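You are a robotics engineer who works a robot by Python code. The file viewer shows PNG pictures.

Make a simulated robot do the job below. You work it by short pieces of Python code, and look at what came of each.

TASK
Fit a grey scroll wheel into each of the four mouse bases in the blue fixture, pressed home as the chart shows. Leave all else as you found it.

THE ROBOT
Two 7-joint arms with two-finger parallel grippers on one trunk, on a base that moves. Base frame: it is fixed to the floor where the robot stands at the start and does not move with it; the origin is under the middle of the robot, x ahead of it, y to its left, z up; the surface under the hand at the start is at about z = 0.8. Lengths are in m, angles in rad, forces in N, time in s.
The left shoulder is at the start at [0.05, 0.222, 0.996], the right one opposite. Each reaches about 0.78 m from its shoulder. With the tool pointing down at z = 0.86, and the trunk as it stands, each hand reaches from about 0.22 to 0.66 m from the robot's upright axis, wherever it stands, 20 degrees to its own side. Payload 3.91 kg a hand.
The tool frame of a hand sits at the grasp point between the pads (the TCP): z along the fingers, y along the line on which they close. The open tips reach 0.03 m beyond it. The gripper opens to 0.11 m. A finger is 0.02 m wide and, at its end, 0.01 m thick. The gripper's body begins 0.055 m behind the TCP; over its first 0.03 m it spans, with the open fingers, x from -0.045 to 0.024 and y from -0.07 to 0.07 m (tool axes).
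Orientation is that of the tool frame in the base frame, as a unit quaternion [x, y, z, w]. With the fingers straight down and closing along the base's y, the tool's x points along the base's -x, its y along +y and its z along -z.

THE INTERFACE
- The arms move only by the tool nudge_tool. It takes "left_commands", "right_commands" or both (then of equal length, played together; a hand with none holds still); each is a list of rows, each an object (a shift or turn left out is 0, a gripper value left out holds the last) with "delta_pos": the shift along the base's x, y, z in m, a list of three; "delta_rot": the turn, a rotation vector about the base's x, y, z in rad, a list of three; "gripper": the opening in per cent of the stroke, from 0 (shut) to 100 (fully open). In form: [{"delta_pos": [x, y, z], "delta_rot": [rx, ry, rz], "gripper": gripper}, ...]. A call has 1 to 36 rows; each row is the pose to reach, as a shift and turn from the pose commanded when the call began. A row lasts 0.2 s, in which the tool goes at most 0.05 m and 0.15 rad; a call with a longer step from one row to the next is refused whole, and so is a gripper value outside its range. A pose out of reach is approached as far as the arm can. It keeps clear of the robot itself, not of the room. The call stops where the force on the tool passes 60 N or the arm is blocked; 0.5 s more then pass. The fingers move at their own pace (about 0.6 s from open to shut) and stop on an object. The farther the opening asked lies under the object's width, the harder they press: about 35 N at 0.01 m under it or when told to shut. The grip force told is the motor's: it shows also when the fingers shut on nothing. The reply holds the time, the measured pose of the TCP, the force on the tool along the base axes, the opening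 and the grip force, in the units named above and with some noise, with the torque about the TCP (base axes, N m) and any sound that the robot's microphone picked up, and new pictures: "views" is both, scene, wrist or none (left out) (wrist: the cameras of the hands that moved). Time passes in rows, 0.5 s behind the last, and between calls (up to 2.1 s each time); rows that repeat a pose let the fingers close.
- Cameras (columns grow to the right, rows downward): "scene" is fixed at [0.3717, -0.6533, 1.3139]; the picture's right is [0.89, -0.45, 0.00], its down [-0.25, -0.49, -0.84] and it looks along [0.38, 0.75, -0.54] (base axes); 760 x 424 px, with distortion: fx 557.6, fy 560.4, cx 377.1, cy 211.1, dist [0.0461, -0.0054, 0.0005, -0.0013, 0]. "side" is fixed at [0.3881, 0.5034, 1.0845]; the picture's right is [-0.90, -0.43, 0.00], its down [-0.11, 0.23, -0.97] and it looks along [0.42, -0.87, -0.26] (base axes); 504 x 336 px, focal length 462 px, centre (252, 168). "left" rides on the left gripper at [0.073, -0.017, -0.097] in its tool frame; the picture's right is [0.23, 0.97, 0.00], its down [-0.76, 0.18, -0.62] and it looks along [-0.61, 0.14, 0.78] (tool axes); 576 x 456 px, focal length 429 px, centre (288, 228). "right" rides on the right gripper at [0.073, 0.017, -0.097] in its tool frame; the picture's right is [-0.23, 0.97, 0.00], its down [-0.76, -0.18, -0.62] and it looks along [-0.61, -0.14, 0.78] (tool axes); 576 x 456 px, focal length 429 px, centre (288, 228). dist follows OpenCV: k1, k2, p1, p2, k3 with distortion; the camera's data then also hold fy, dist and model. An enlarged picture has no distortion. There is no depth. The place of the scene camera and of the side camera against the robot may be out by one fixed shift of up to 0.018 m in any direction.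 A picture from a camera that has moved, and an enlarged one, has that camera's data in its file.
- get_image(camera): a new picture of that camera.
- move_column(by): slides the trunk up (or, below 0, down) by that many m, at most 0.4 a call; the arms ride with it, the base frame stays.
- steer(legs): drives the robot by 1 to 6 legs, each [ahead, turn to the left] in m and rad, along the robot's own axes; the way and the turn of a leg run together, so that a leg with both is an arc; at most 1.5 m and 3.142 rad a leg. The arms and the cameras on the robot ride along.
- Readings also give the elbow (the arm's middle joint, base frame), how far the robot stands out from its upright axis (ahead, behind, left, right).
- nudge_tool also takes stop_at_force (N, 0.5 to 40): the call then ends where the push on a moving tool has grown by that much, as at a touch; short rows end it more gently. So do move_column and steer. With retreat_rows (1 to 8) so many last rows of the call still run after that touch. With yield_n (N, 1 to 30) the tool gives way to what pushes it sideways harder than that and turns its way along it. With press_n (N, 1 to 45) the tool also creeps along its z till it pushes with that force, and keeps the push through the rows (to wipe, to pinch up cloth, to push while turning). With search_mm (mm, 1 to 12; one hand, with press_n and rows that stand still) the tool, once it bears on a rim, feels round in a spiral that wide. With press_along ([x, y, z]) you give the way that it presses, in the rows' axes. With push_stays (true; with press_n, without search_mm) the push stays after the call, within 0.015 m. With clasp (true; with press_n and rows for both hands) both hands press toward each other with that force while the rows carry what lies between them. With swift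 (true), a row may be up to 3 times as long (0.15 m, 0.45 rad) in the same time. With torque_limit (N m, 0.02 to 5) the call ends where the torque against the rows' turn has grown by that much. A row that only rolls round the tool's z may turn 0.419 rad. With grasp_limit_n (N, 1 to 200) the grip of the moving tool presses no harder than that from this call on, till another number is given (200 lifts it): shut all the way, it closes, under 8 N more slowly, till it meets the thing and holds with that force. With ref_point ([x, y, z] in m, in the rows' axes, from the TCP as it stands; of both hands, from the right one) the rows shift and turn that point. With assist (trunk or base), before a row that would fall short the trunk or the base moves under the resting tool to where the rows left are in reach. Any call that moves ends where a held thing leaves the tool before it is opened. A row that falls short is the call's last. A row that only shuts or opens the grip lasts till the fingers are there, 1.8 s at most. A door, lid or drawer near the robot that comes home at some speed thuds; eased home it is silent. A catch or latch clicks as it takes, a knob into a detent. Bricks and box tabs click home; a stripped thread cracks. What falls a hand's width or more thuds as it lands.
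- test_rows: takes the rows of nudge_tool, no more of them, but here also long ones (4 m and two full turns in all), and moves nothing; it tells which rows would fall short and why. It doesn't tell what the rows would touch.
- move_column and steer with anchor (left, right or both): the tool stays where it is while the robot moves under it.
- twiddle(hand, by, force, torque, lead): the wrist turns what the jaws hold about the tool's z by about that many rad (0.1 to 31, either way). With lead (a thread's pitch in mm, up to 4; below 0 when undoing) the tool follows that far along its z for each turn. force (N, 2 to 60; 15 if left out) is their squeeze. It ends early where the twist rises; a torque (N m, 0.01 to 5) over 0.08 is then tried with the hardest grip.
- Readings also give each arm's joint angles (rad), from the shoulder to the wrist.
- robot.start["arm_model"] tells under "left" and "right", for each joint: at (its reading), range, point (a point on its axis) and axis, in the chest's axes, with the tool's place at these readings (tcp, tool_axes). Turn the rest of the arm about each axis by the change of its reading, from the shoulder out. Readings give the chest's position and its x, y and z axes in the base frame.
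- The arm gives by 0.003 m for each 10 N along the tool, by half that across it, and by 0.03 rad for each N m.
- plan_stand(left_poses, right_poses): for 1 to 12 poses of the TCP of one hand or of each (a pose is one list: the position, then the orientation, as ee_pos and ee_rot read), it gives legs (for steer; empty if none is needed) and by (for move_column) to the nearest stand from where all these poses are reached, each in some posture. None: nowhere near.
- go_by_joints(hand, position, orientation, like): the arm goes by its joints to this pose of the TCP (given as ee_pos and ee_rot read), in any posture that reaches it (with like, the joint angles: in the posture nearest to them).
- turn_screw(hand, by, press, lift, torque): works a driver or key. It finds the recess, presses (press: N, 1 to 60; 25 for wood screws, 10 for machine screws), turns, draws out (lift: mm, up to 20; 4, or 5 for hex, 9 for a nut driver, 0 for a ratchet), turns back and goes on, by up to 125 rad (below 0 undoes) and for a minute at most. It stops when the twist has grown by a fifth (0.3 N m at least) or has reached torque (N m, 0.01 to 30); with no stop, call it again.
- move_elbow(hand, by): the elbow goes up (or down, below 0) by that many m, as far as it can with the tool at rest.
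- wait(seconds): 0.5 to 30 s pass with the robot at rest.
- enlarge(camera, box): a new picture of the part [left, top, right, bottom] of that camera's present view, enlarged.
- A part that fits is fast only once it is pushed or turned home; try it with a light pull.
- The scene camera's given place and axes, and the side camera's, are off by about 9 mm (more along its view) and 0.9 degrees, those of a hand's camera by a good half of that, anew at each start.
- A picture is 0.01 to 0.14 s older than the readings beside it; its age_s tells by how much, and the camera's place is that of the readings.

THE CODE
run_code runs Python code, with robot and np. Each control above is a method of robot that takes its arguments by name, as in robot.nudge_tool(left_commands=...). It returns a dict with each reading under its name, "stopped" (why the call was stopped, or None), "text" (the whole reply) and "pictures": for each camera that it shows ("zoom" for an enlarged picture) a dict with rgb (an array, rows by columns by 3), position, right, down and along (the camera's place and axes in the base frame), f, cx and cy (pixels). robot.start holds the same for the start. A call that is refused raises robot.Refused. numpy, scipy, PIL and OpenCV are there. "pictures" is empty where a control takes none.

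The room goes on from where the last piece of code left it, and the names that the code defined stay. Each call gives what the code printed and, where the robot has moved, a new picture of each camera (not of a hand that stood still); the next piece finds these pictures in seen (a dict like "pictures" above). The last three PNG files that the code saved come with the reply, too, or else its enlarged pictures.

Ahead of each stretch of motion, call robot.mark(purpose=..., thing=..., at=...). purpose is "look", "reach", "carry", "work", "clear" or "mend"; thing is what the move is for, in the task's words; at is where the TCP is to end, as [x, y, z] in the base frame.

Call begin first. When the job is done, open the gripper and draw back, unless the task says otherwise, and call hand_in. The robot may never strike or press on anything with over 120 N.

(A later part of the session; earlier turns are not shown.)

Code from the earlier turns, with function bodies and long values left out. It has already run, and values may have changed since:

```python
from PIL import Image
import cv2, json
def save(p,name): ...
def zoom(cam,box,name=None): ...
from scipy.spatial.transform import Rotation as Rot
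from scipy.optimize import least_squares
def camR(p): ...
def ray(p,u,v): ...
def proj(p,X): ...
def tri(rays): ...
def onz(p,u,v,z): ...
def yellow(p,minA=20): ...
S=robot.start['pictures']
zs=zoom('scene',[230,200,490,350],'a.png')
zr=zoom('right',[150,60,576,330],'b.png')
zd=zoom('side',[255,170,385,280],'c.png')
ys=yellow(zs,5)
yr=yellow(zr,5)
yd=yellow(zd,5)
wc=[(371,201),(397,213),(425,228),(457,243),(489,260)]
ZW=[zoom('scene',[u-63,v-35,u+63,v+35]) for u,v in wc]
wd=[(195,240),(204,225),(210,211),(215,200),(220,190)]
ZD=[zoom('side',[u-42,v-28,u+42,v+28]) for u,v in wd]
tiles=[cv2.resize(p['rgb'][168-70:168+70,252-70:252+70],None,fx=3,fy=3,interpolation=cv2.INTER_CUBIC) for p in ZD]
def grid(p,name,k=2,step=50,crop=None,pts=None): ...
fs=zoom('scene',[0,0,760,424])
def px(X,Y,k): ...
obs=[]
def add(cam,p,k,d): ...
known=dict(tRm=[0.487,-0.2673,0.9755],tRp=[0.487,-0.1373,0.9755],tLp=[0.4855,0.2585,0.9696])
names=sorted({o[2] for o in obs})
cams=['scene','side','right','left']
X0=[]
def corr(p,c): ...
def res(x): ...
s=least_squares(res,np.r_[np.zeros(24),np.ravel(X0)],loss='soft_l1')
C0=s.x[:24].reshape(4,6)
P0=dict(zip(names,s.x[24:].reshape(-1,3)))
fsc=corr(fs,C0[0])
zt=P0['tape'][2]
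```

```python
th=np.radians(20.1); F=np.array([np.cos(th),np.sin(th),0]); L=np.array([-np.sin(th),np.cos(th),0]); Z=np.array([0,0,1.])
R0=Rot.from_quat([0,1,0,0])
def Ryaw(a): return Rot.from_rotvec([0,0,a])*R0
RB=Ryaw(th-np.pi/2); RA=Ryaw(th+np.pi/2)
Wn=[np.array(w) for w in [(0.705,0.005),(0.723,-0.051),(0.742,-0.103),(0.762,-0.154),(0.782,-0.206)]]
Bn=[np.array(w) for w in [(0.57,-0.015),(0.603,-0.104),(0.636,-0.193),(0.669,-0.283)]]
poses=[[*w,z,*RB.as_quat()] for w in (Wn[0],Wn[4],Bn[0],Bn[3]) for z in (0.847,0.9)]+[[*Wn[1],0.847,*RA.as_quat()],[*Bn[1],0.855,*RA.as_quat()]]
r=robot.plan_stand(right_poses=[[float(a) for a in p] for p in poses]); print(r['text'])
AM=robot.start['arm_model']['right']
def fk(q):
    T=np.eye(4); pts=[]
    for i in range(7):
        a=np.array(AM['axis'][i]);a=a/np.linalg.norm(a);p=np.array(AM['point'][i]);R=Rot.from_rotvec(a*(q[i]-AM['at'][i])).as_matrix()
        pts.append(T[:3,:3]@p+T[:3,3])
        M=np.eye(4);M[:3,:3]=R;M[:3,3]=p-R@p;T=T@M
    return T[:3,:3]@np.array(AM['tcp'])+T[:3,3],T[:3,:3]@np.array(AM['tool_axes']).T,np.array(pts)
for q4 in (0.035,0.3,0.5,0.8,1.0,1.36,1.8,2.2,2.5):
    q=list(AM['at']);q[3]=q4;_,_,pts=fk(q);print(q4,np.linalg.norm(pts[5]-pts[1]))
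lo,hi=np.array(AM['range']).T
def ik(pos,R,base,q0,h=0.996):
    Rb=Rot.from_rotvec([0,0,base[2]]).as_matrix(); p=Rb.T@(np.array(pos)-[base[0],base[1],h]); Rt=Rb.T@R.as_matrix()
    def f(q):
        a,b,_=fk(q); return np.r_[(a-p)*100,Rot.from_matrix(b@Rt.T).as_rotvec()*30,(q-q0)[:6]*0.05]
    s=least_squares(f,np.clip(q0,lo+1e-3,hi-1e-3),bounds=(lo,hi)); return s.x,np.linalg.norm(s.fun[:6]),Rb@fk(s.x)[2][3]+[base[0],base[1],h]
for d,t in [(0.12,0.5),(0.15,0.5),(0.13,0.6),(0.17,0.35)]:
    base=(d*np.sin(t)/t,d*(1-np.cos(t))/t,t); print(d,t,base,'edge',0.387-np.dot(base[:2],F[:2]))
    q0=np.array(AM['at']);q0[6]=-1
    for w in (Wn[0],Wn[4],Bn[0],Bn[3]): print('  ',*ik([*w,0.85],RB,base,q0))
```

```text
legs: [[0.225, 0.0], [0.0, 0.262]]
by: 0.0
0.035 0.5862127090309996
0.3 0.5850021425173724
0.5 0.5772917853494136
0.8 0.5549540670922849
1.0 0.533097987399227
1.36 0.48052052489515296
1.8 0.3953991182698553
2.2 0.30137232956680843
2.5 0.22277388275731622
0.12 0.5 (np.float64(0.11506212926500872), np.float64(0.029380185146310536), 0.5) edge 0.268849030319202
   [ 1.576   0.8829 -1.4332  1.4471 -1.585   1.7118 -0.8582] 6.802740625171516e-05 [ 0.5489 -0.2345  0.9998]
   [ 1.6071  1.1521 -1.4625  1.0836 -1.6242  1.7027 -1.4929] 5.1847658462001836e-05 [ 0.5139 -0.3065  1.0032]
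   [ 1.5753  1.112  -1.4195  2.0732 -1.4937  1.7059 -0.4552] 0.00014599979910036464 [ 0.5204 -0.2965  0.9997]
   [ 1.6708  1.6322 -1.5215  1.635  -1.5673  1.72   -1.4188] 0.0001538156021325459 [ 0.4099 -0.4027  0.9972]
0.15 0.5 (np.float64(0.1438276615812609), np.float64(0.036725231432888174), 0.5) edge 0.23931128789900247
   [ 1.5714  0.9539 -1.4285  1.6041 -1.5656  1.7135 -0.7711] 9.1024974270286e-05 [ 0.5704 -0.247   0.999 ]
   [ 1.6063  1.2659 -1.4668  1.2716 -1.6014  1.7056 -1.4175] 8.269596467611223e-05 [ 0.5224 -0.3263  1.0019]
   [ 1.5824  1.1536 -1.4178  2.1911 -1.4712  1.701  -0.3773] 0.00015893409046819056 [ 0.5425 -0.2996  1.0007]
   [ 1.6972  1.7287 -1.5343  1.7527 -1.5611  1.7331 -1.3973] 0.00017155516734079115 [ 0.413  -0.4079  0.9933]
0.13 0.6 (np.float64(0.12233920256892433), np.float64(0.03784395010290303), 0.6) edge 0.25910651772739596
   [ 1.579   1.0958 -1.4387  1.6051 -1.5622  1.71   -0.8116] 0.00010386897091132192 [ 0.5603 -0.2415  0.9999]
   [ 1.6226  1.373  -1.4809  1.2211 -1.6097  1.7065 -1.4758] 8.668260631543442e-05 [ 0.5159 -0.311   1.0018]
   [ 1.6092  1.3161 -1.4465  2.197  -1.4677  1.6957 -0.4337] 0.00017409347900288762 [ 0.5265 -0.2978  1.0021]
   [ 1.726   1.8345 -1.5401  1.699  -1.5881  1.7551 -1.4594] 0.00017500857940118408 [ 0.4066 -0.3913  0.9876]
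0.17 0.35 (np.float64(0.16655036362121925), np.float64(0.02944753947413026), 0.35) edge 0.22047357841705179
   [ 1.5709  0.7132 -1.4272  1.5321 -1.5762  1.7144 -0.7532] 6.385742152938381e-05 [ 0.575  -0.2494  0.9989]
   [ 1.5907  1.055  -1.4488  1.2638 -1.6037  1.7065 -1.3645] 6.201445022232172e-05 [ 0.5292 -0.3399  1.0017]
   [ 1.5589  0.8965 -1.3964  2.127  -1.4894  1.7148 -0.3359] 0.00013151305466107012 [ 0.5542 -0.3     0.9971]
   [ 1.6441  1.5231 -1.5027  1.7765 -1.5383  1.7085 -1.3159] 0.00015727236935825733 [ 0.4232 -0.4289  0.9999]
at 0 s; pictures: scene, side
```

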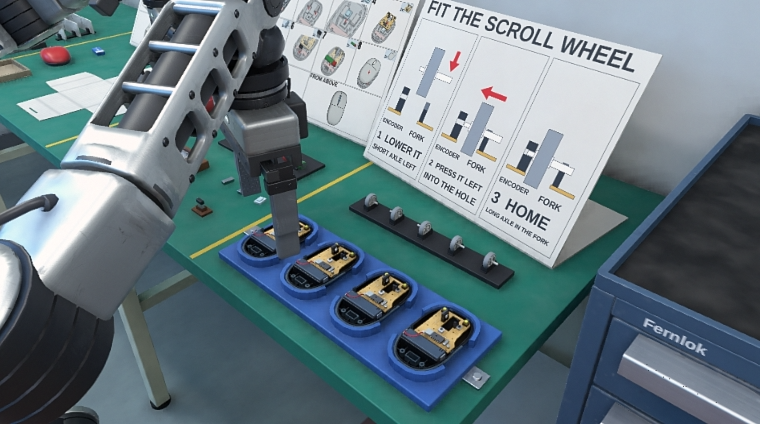

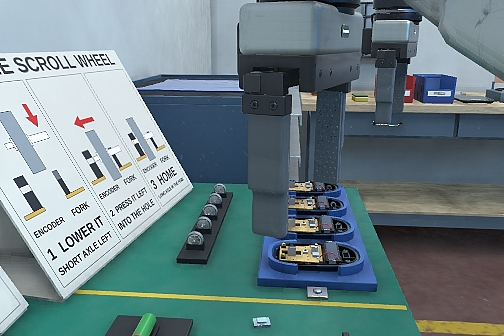

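```python
def cz(cam,X,half,c=None,base=None):
    p=base if base is not None else (fs if cam=='scene' else S[cam])
    if c is not None: p=corr(p,c)
    u,v=proj(p,X); H,W=p['rgb'].shape[:2]; hv=half*H/W
    u=np.clip(u,half,W-half); v=np.clip(v,hv,H-hv)
    return zoom(cam,[u-half,v-hv,u+half,v+hv])
Z0={}
for i,b in enumerate(Bn):
    Z0['scene','B',i]=cz('scene',[*b,0.825],63,C0[0])
    Z0['right','B',i]=cz('right',[*b,0.825],48,C0[2])
    Z0['side','B',i]=cz('side',[*b,0.825],42,C0[1])
for i,b in enumerate(Wn[1:],1): Z0['right','W',i]=cz('right',[*b,0.82],48,C0[2])
st0=dict(robot.start)
zc=corr(zoom('scene',[400,85,610,205]),C0[0])
ex=P0['hBR']-P0['hBL'];ex/=np.linalg.norm(ex);ey=P0['hTR']-P0['hBR'];ey-=ex*(ey@ex);ey/=np.linalg.norm(ey)
uu,vv=np.meshgrid(np.arange(0.14,0.42,0.0002),np.arange(0.2,0.06,-0.0002))
m=proj(zc,P0['hBL']+uu[...,None]*ex+vv[...,None]*ey).astype(np.float32)
grid({'rgb':cv2.remap(zc['rgb'],m[...,0],m[...,1],cv2.INTER_CUBIC)},'a.png',k=1)
p=Z0['scene','B',3];u,v=proj(corr(p,C0[0]),[*Bn[3],0.825]);grid(p,'b.png',k=7,step=10,crop=(u-90,v-65,u+90,v+65));print(int(u-90),int(v-65))
p=Z0['side','B',0];u,v=proj(corr(p,C0[1]),[*Bn[0],0.825]);grid(p,'c.png',k=6,step=10,crop=(u-120,v-70,u+120,v+70));print(int(u-120),int(v-70))
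```

```text
287 155
133 97
at 0 s; pictures: a.png, b.png, c.png
```

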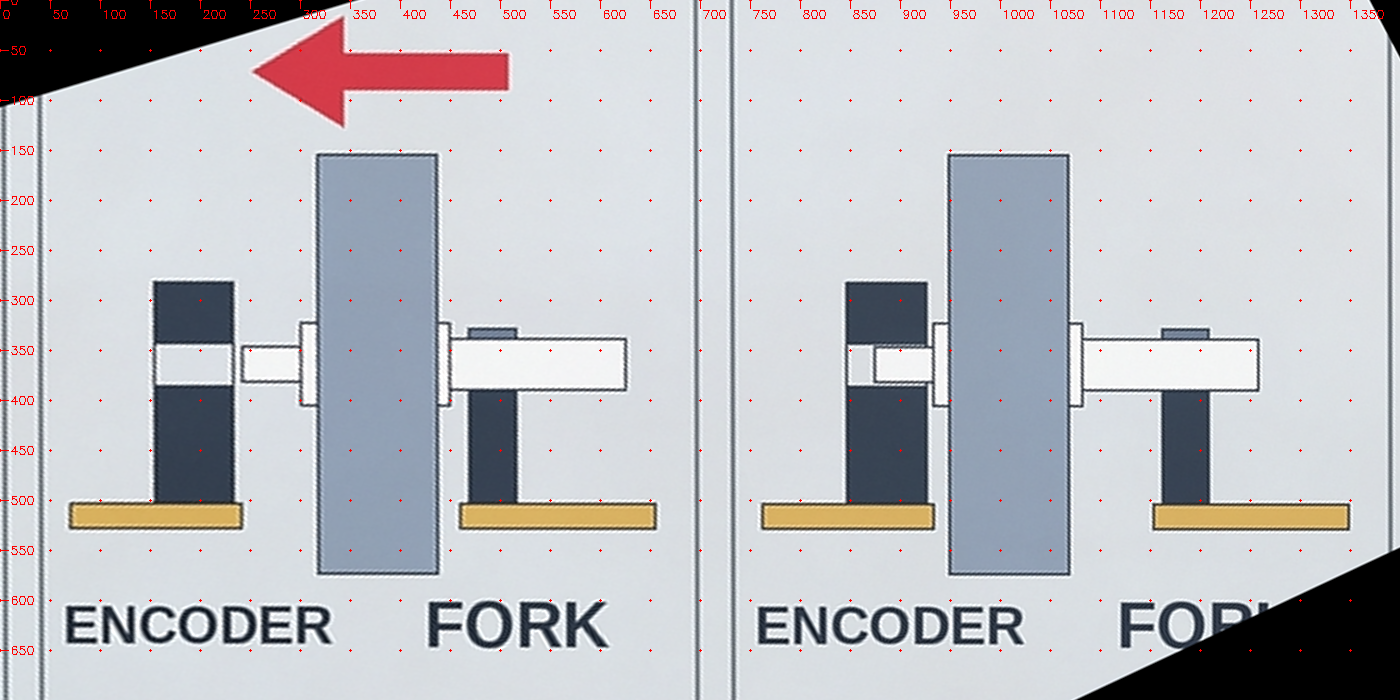

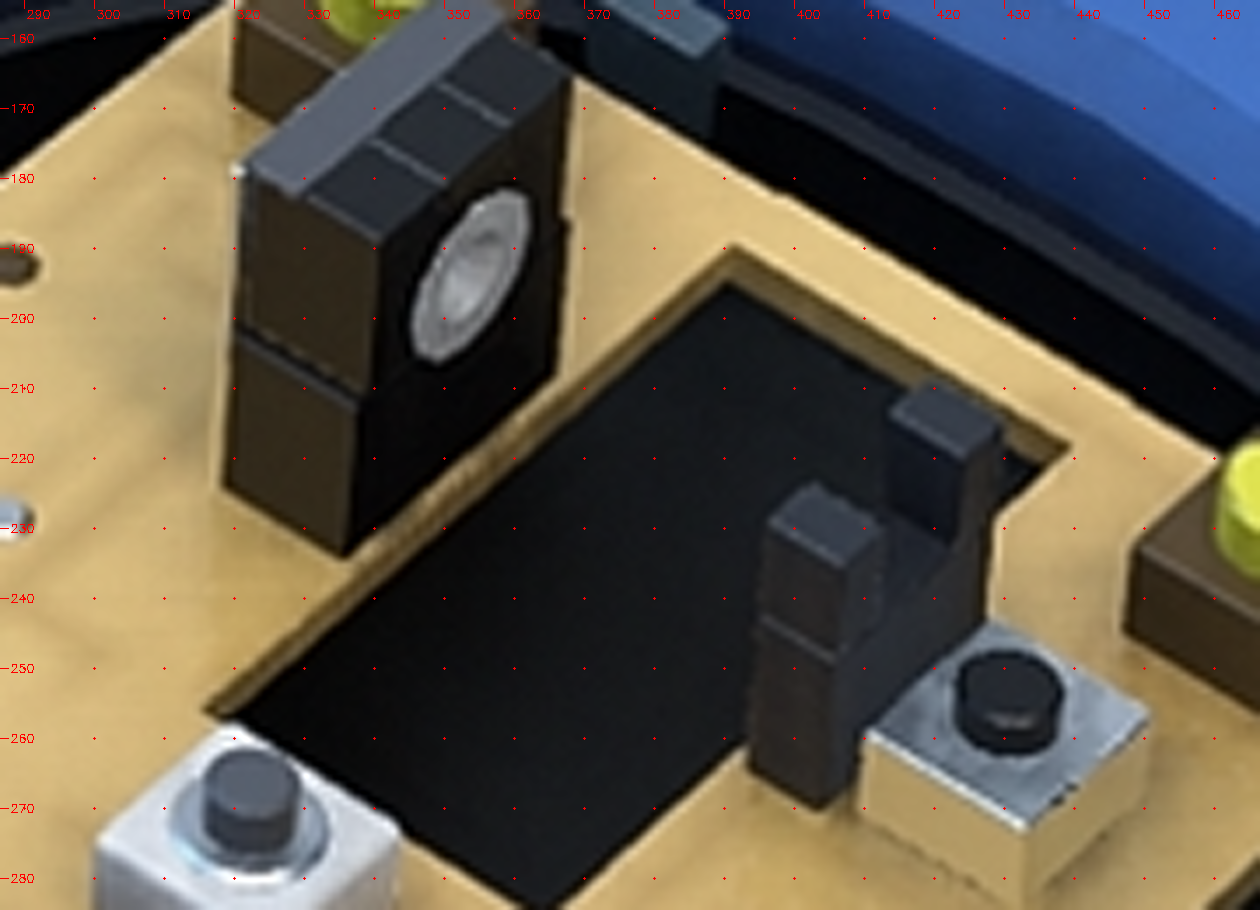

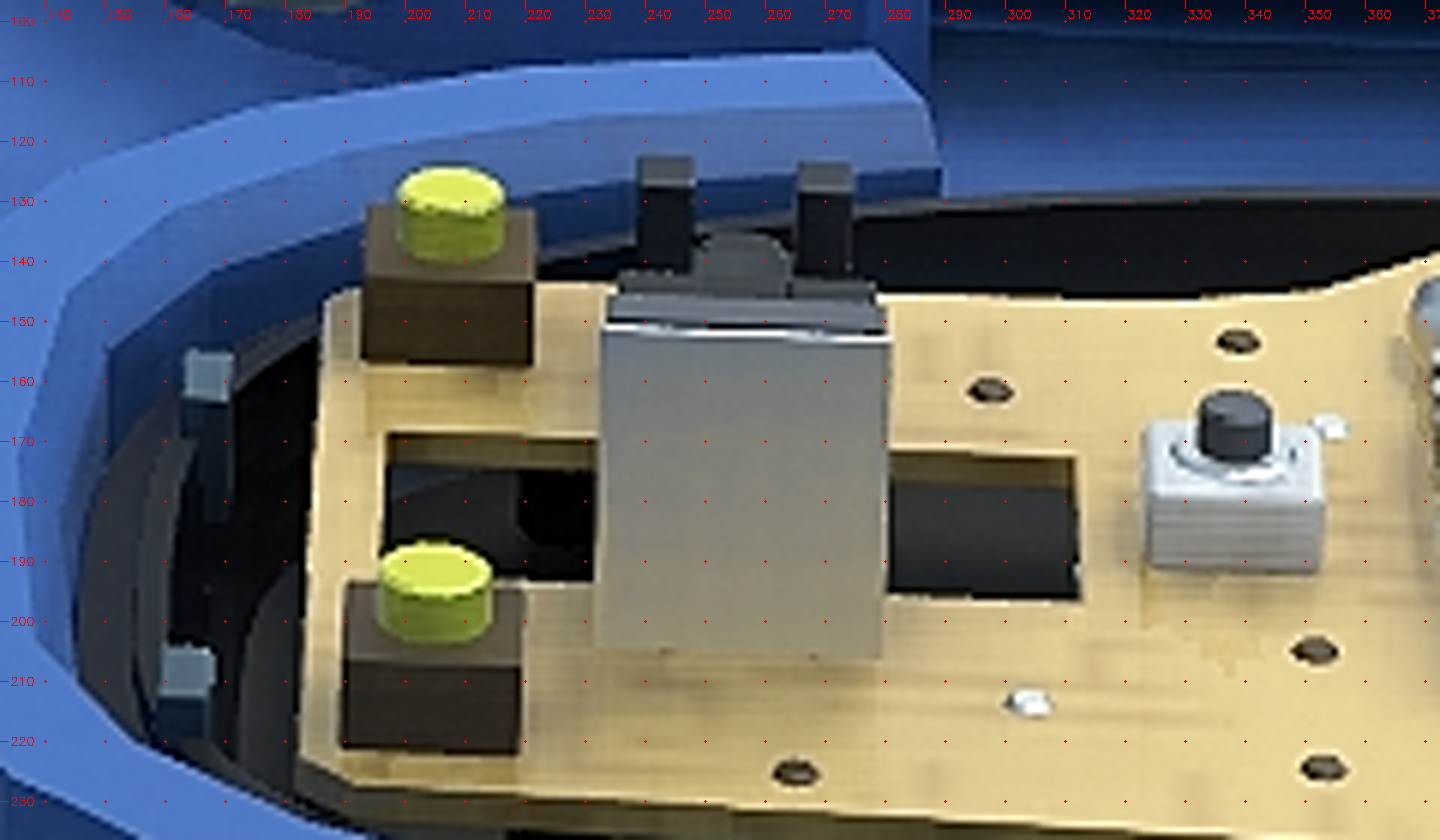

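```python
robot.mark(purpose='reach',thing='grey scroll wheel',at=[0.69,-0.02,1.005])
r=robot.steer(legs=[[0.17,0.3]]); print(r['text']); st1=r
print({a:(b if a!='rgb' else b.shape) for a,b in r['pictures']['scene'].items()})
```

```text
clock: 1.7
left_ee_pos: [0.5771, 0.3517, 0.9976]
left_ee_rot: [-0.147, 0.989, 0.0, -0.001]
left_ft_force: [-0.4, -0.1, 0.5]
left_wrist_torque: [0.02, -0.01, 0.04]
left_gripper_width: 0.1103
left_gripper_force: 0.0
left_joint angles: [1.813, 0.602, -1.295, 1.388, 1.707, -2.011, 0.845]
left_elbow: [0.3469, 0.4684, 1.0635]
right_ee_pos: [0.6935, -0.0278, 1.0067]
right_ee_rot: [-0.147, 0.989, 0.0, 0.0]
right_ft_force: [0.2, -0.3, -0.2]
right_wrist_torque: [0.0, -0.02, 0.04]
right_gripper_width: 0.11
right_gripper_force: 0.1
right_joint angles: [1.845, 0.609, -1.321, 1.361, -1.419, 2.011, -2.328]
right_elbow: [0.5581, -0.2496, 1.0673]
trunk travel left (down, up): [-0.238, 0.244]
robot x, y, heading: [0.1708, 0.0283, 0.295]
stands out: [0.535, 0.293, 0.445, 0.446]
chest position: [0.1701, 0.0258, 0.9961]
chest axes: [[0.9571, 0.2897, -0.0001], [-0.2897, 0.9571, -0.0001], [0.0, 0.0001, 1.0]]
{'position': array([ 0.3717, -0.6533,  1.3139]), 'right': array([ 0.8921, -0.4518,  0.    ]), 'down': array([-0.2459, -0.4857, -0.8388]), 'along': array([ 0.3789,  0.7484, -0.5444]), 'f': 557.6, 'cx': 377.1, 'cy': 211.1, 'fy': 560.4, 'dist': array([ 0.0461, -0.0054,  0.0005, -0.0013,  0.    ]), 'model': 'radial', 'age_s': 0.063, 'rgb': (424, 760, 3)}
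at 2 s; pictures: scene, right, left, side
```

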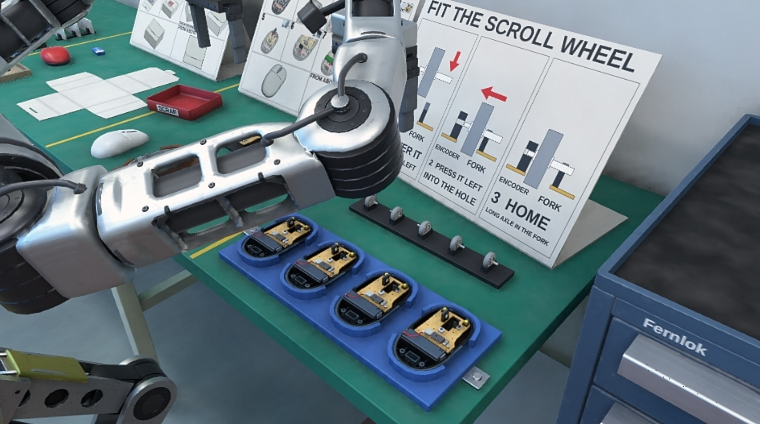

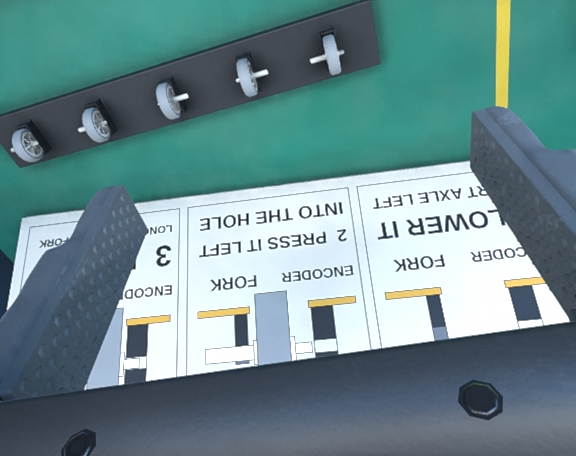

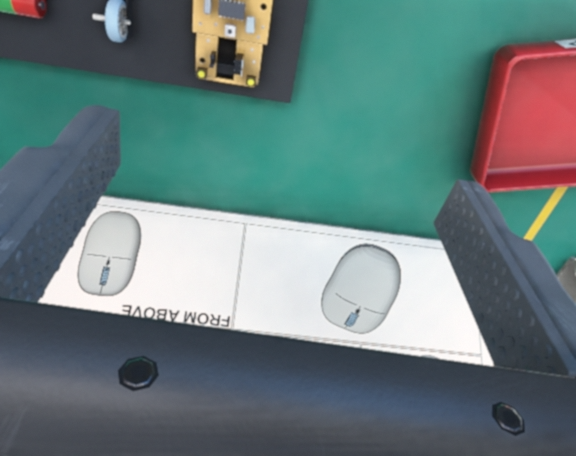

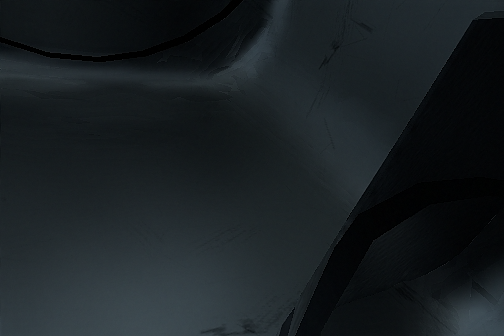

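```python
import time
for h in ('right','left'):
    p=seen[h]; print(p['position'],p['right'],p['down'],p['along'],Rot.from_quat(st1[h+'_ee_rot']).inv().apply(p['position']-st1[h+'_ee_pos']),Rot.from_quat(st0[h+'_ee_rot']).inv().apply(S[h]['position']-st0[h+'_ee_pos']))
def mosaic(box=(0,0,576,380)):
    M=np.zeros((456*6,576*6,3),np.uint8); q=None
    for j in range(6):
        for i in range(6):
            b=[96*i,76*j,96*i+96,76*j+76]
            if b[2]<=box[0] or b[0]>=box[2] or b[3]<=box[1] or b[1]>=box[3]: continue
            p=zoom('right',b); M[456*j:456*j+456,576*i:576*i+576]=p['rgb']
            assert abs(p['cx']+576*i-1728)<0.11 and abs(p['cy']+456*j-1368)<0.11,(p['cx'],p['cy'],p['f'],i,j)
    q=dict(p);q['rgb']=M;q['cx']=1728.;q['cy']=1368.
    return q
t=time.time(); V={}; V[1]=mosaic(); print(time.time()-t,V[1]['f'],V[1]['position'])
grid(V[1],'a.png',k=1,step=100,crop=(900,100,2300,800))
grid(V[1],'b.png',k=2,step=50,crop=(2750,580,3300,1100))
grid(V[1],'c.png',k=2,step=50,crop=(400,1050,950,1550))
```

```text
[ 0.62   -0.0309  1.1032] [-0.0647  0.9979  0.0004] [0.7804 0.0504 0.6232] [ 0.6219  0.0406 -0.782 ] [ 0.0712  0.0184 -0.0965] [ 0.0724  0.0171 -0.0973]
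[0.5127 0.3138 1.0957] [-0.5006  0.8657  0.0007] [0.6779 0.3915 0.6222] [ 0.5383  0.312  -0.7828] [ 0.0728 -0.0175 -0.098 ] [ 0.0734 -0.0167 -0.0965]
7.633404493331909 2573.0 [ 0.62   -0.0309  1.1032]
at 2 s; pictures: a.png, b.png, c.png
```

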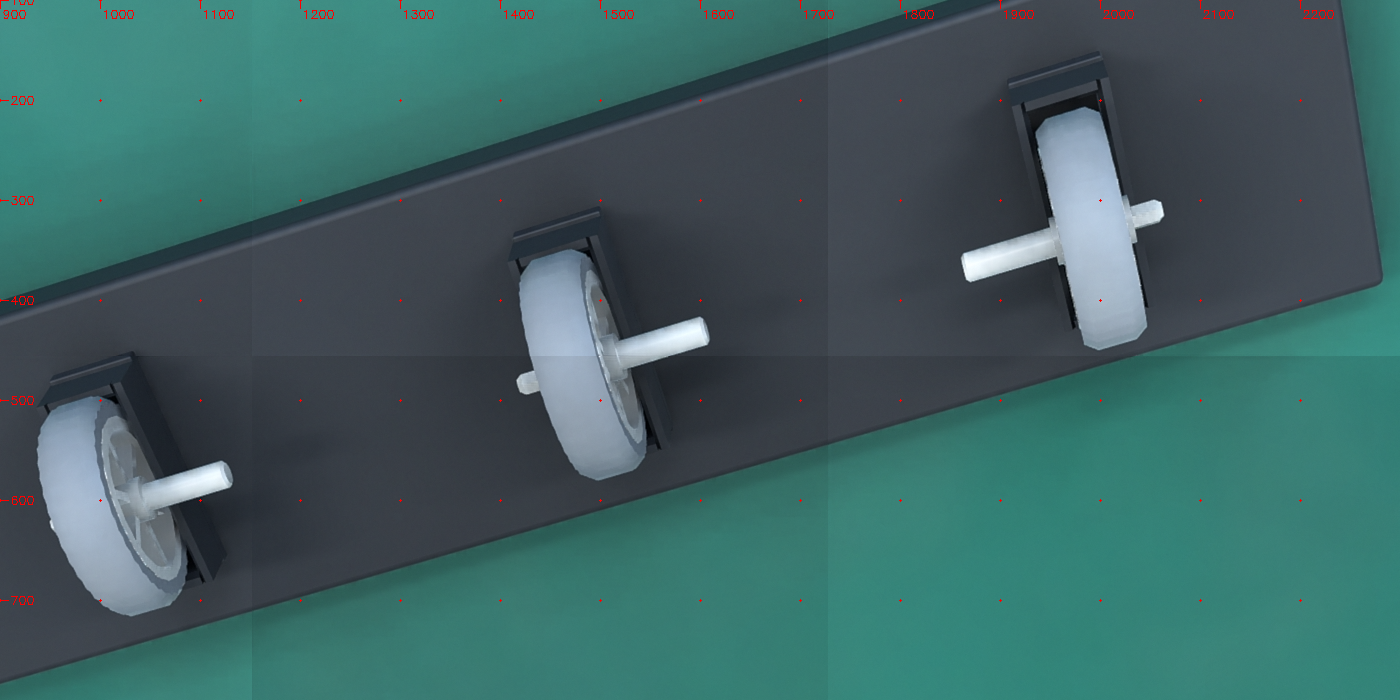

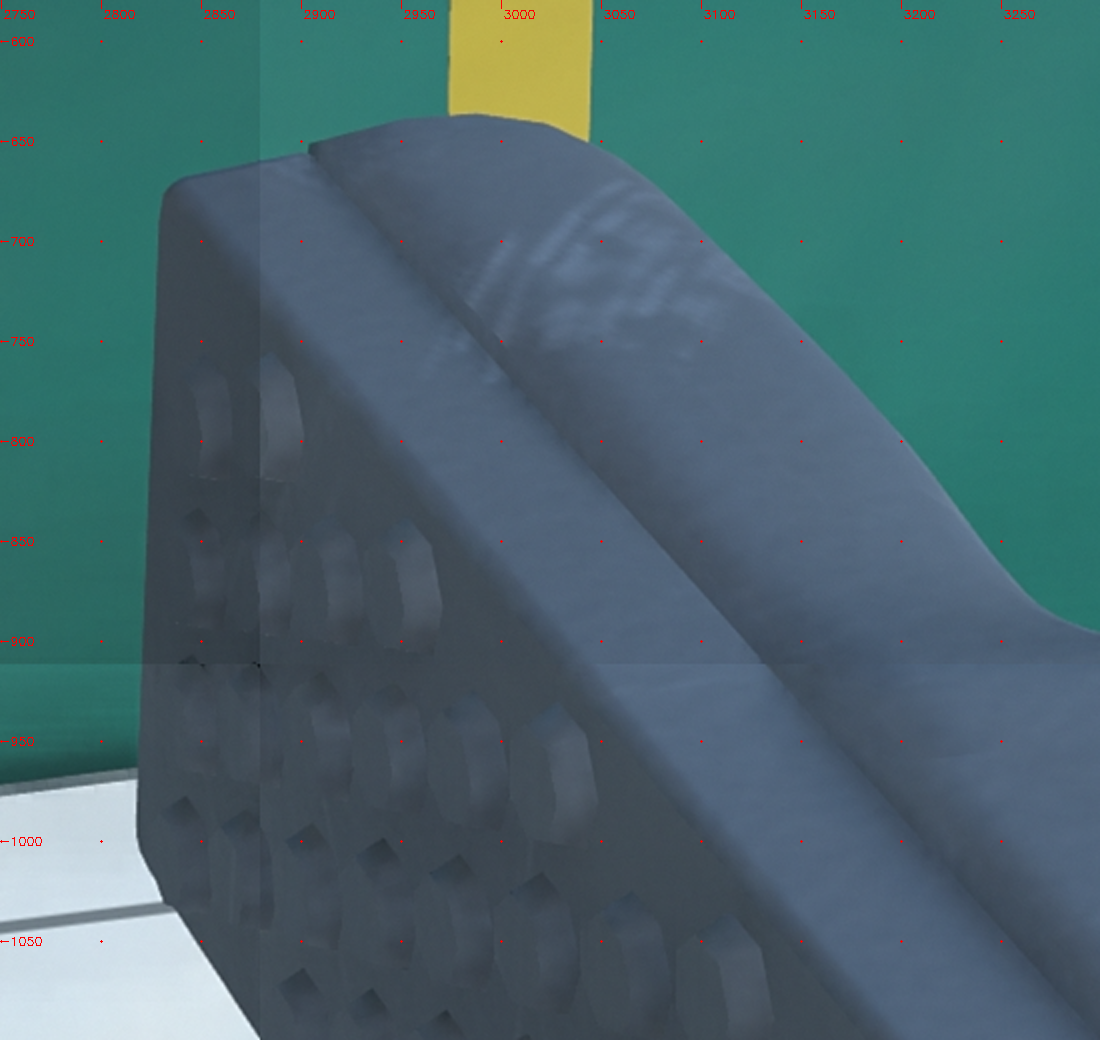

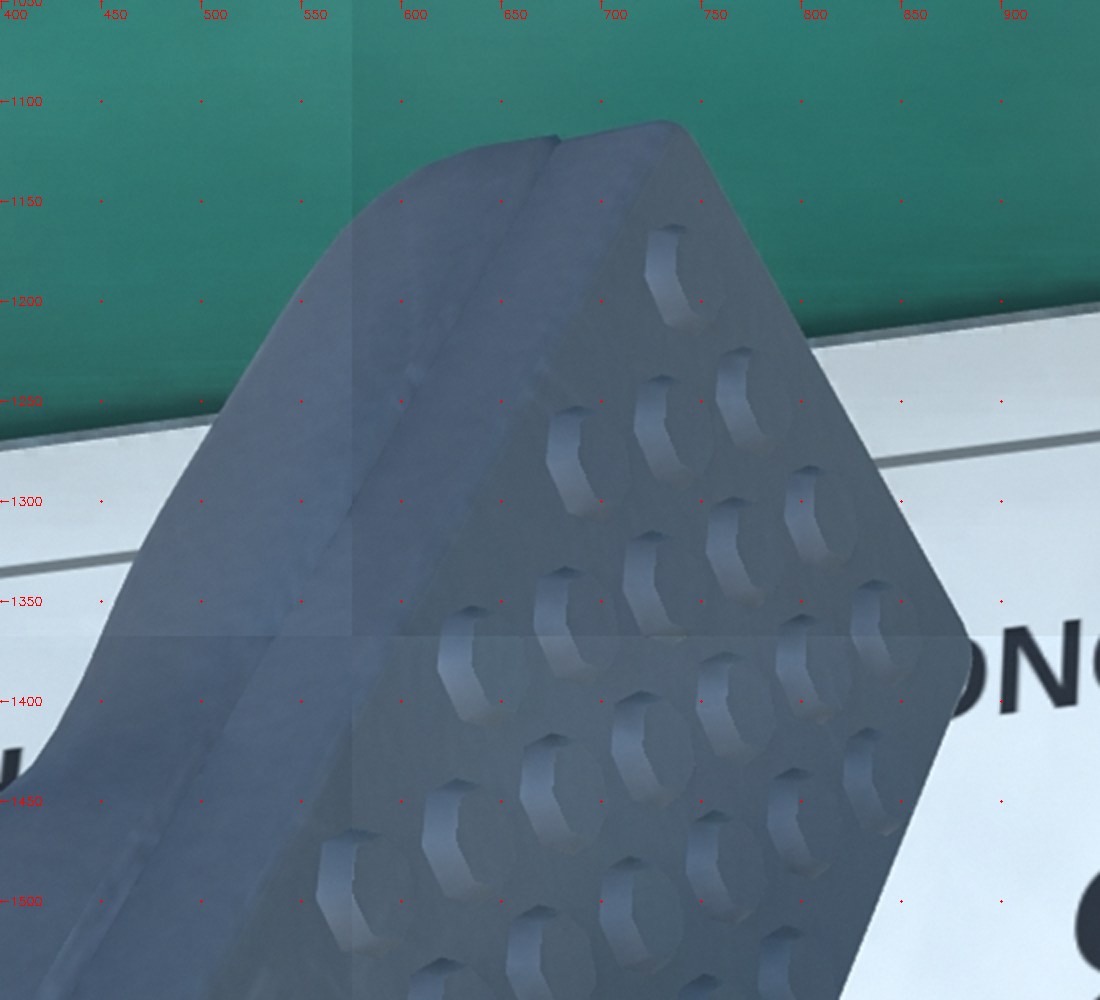

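```python
def ortho(M):
    U,_,Vt=np.linalg.svd(M); return U@Vt
Rtc=ortho(np.array(AM['tool_axes'])@camR(S['right'])); ptc=np.array([0.0728,0.0168,-0.0972])
print(Rtc.T, np.array(AM['tool_axes'])@(S['right']['position']-np.array(AM['tcp'])-[0,0,0.996]))
def toolpose(p):
    R=ortho(camR(p))@Rtc.T; return p['position']-R@ptc,R
def toolcam(c):
    R=Rot.from_rotvec(c[3:]).as_matrix()@Rtc
    return dict(position=ptc+c[:3],right=R[:,0],down=R[:,1],along=R[:,2],f=2573.,cx=1727.5,cy=1367.5)
fing=[((1,1),(2829.5,673)),((-1,1),(2817.7,1005)),((1,-1),(740.5,1109)),((-1,-1),(889,1377))]
edges=[((1,1),(3190,1100)),((-1,1),(2880,1100)),((1,-1),(500,1550)),((-1,-1),(817,1550))]
def rf(x):
    c=toolcam(x[:6]); r=[]
    for (a,b),uv in fing: r+=list((proj(c,[a*x[6],b*0.055,0.03])-uv)/2)
    for (a,b),uv in edges:
        A=proj(c,[a*x[6],b*0.055,0.03]);B=proj(c,[a*x[6],b*0.055,0.0]);d=(B-A)/np.linalg.norm(B-A);e=np.array(uv)-A;r.append((d[0]*e[1]-d[1]*e[0])/4)
    return np.r_[r,x[:3]/0.003,x[3:6]/0.006]
s=least_squares(rf,np.r_[np.zeros(6),0.01]);print(s.x,s.fun); HE=s.x[:6]
def hc(p,c=None):
    c=HE if c is None else c
    t,R=toolpose(p); k=toolcam(c); q=dict(p); q['position']=t+R@k['position']
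    for a in('right','down','along'): q[a]=R@k[a]
    q['cx']=p['cx']-.5;q['cy']=p['cy']-.5
    return q
print(toolpose(V[1]))
print(tri([ray(hc(V[1]),1605,430),ray(hc(S['right']),*px(1056,525,2))]),tri([ray(hc(V[1]),1126,473),ray(hc(S['right']),*px(933,573,2))]))
print(onz(hc(V[1]),1993,329,0.821), np.linalg.norm(onz(hc(V[1]),1865,268+100,0.821)-onz(hc(V[1]),2062,310,0.821)))
```

```text
[[-0.2262  0.9741 -0.0009]
 [-0.7613 -0.1774 -0.6237]
 [-0.6077 -0.1403  0.7817]] [ 0.0721  0.0164 -0.0978]
[-0.0015 -0.003   0.0085 -0.0044  0.0043 -0.001   0.0095] [ 0.1353 -0.3983 -0.0182  0.1837  0.1699  0.24   -0.1273 -0.2968 -0.5363  0.0544 -0.1886  0.3588 -0.5036 -0.9883  2.8183 -0.7266  0.7192 -0.1661]
(array([ 0.6945, -0.026 ,  1.006 ]), array([[-0.9574, -0.2888, -0.0005],
       [-0.2888,  0.9574, -0.0006],
       [ 0.0007, -0.0004, -1.    ]]))
(array([ 0.7139, -0.0395,  0.819 ]), [np.float64(0.00020609086583001592), np.float64(0.00020609086582979214)]) (array([ 0.7213, -0.0917,  0.8261]), [np.float64(0.003437732423081528), np.float64(0.0034377324230816524)])
[0.7002 0.0002 0.821 ] 0.020795220864876746
at 2 s; pictures: none, as the robot has not moved
```

```python
def row(dp,dr=(0,0,0),g=None):
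    d={'delta_pos':[float(a) for a in dp],'delta_rot':[float(a) for a in dr]}
    if g is not None: d['gripper']=float(g)
    return d
def ease(n): 
    t=np.arange(1,n+1)/n; return (1-np.cos(np.pi*t))/2
LOG=[]
def go(rows,**k):
    r=robot.nudge_tool(right_commands=rows,**k); LOG.append(r)
    print('\n'.join(l for l in r['text'].split('\n') if not l.startswith(('left_','trunk','stands','chest axes','robot x'))))
    return r
t1,R1=toolpose(V[1])
tgt=np.array([0.7002,0.0002,0.885]); dr=(RB*Rot.from_matrix(R1).inv()).as_rotvec(); dr[:2]=0
rows=[row((tgt-t1)*e,dr*e,100-64*min(1,1.3*e)) for e in ease(14)]
print(robot.test_rows(right_commands=rows)['text'])
robot.mark(purpose='reach',thing='grey scroll wheel 1',at=[0.7002,0.0002,0.847])
r=go(rows)
V[2]=mosaic(); print(toolpose(V[2]))
grid(V[2],'a.png',k=1,step=100,crop=(1000,200,2700,1400))
```

```text
every row is in reach
Traceback (most recent call last):
  File "code14", line 18, in <module>
    r=go(rows)
  File "code14", line 10, in go
    r=robot.nudge_tool(right_commands=rows,**k); LOG.append(r)
Refused: row 6 steps farther than a row can; nothing moved
at 2 s; pictures: scene, side
```

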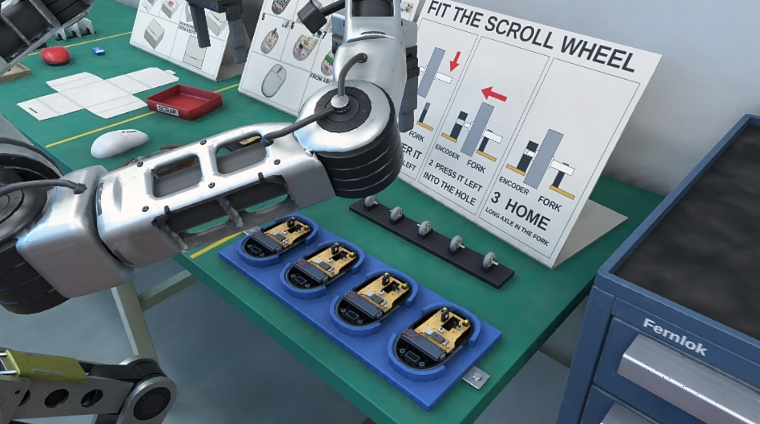

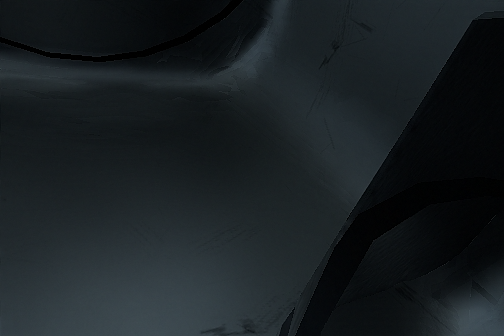

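```python
rows=[row((tgt-t1)*e,dr*e,100-64*min(1,1.3*e)) for e in ease(17)]
r=go(rows)
V[2]=mosaic(); print(toolpose(V[2]))
grid(V[2],'a.png',k=1,step=100,crop=(1000,200,2700,1400))
```

```text
clock: 5.4
right_ee_pos: [0.7003, 0.0005, 0.8846]
right_ee_rot: [0.573, 0.82, 0.001, -0.001]
right_ft_force: [-0.6, 0.6, 0.7]
right_wrist_torque: [0.0, 0.0, 0.04]
right_gripper_width: 0.0399
right_gripper_force: 0.0
right_joint angles: [1.868, 0.621, -1.754, 1.484, -1.332, 1.583, -0.785]
right_elbow: [0.5614, -0.2536, 1.0672]
right joints allow a turn about the tool's z of: [3.84, -2.094]
chest position: [0.1697, 0.0251, 0.9954]
(array([0.6998, 0.0007, 0.8855]), array([[-0.3416,  0.9398, -0.0018],
       [ 0.9398,  0.3416,  0.0029],
       [ 0.0033, -0.0007, -1.    ]]))
at 5 s; pictures: scene, right, side, a.png
```

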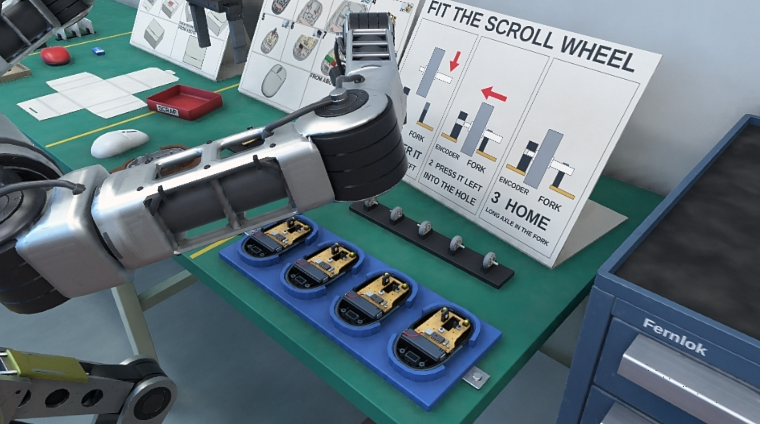

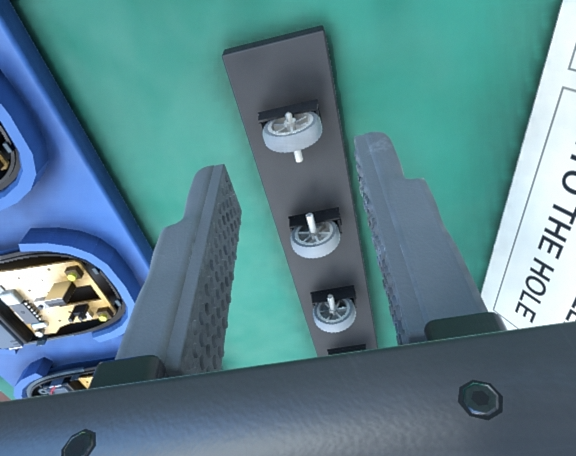

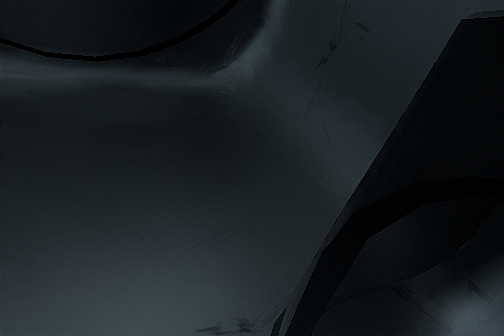

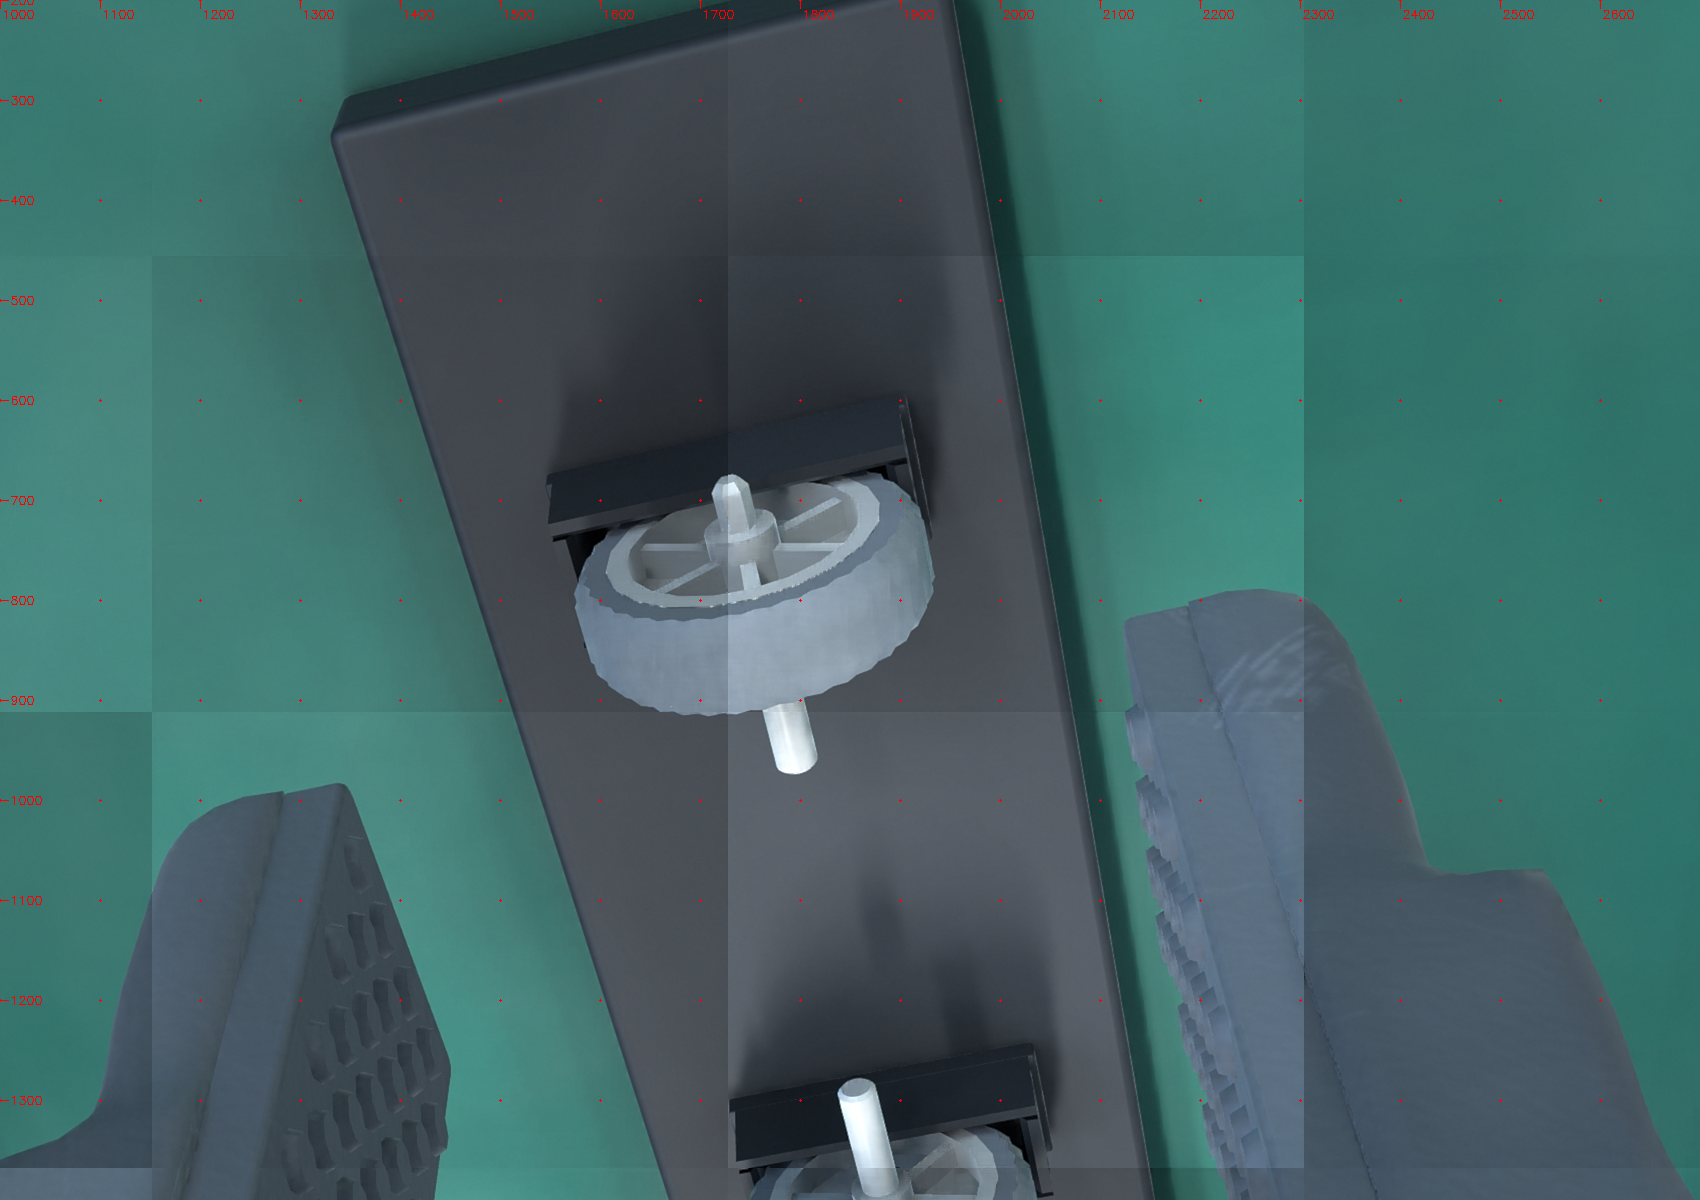

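```python
grid(V[2],'a.png',k=3,step=20,crop=(1530,580,1970,1000))
grid(V[1],'b.png',k=4,step=20,crop=(1840,140,2100,460))
a=grid(V[2],None,k=4,step=20,crop=(1270,950,1400,1080));b=grid(V[2],None,k=4,step=20,crop=(2090,780,2220,910));c=grid(V[2],None,k=4,step=20,crop=(1380,1200,1510,1330))
d=grid(V[2],None,k=4,step=20,crop=(1880,130,2010,260));e=grid(V[2],None,k=4,step=20,crop=(1800,1250,1930,1380));f=grid(V[2],None,k=4,step=20,crop=(1920,1730,2050,1860))
Image.fromarray(np.vstack([np.hstack([a,b,c]),np.hstack([d,e,f])])).save('c.png')
```

```text
at 5 s; pictures: a.png, b.png, c.png
```

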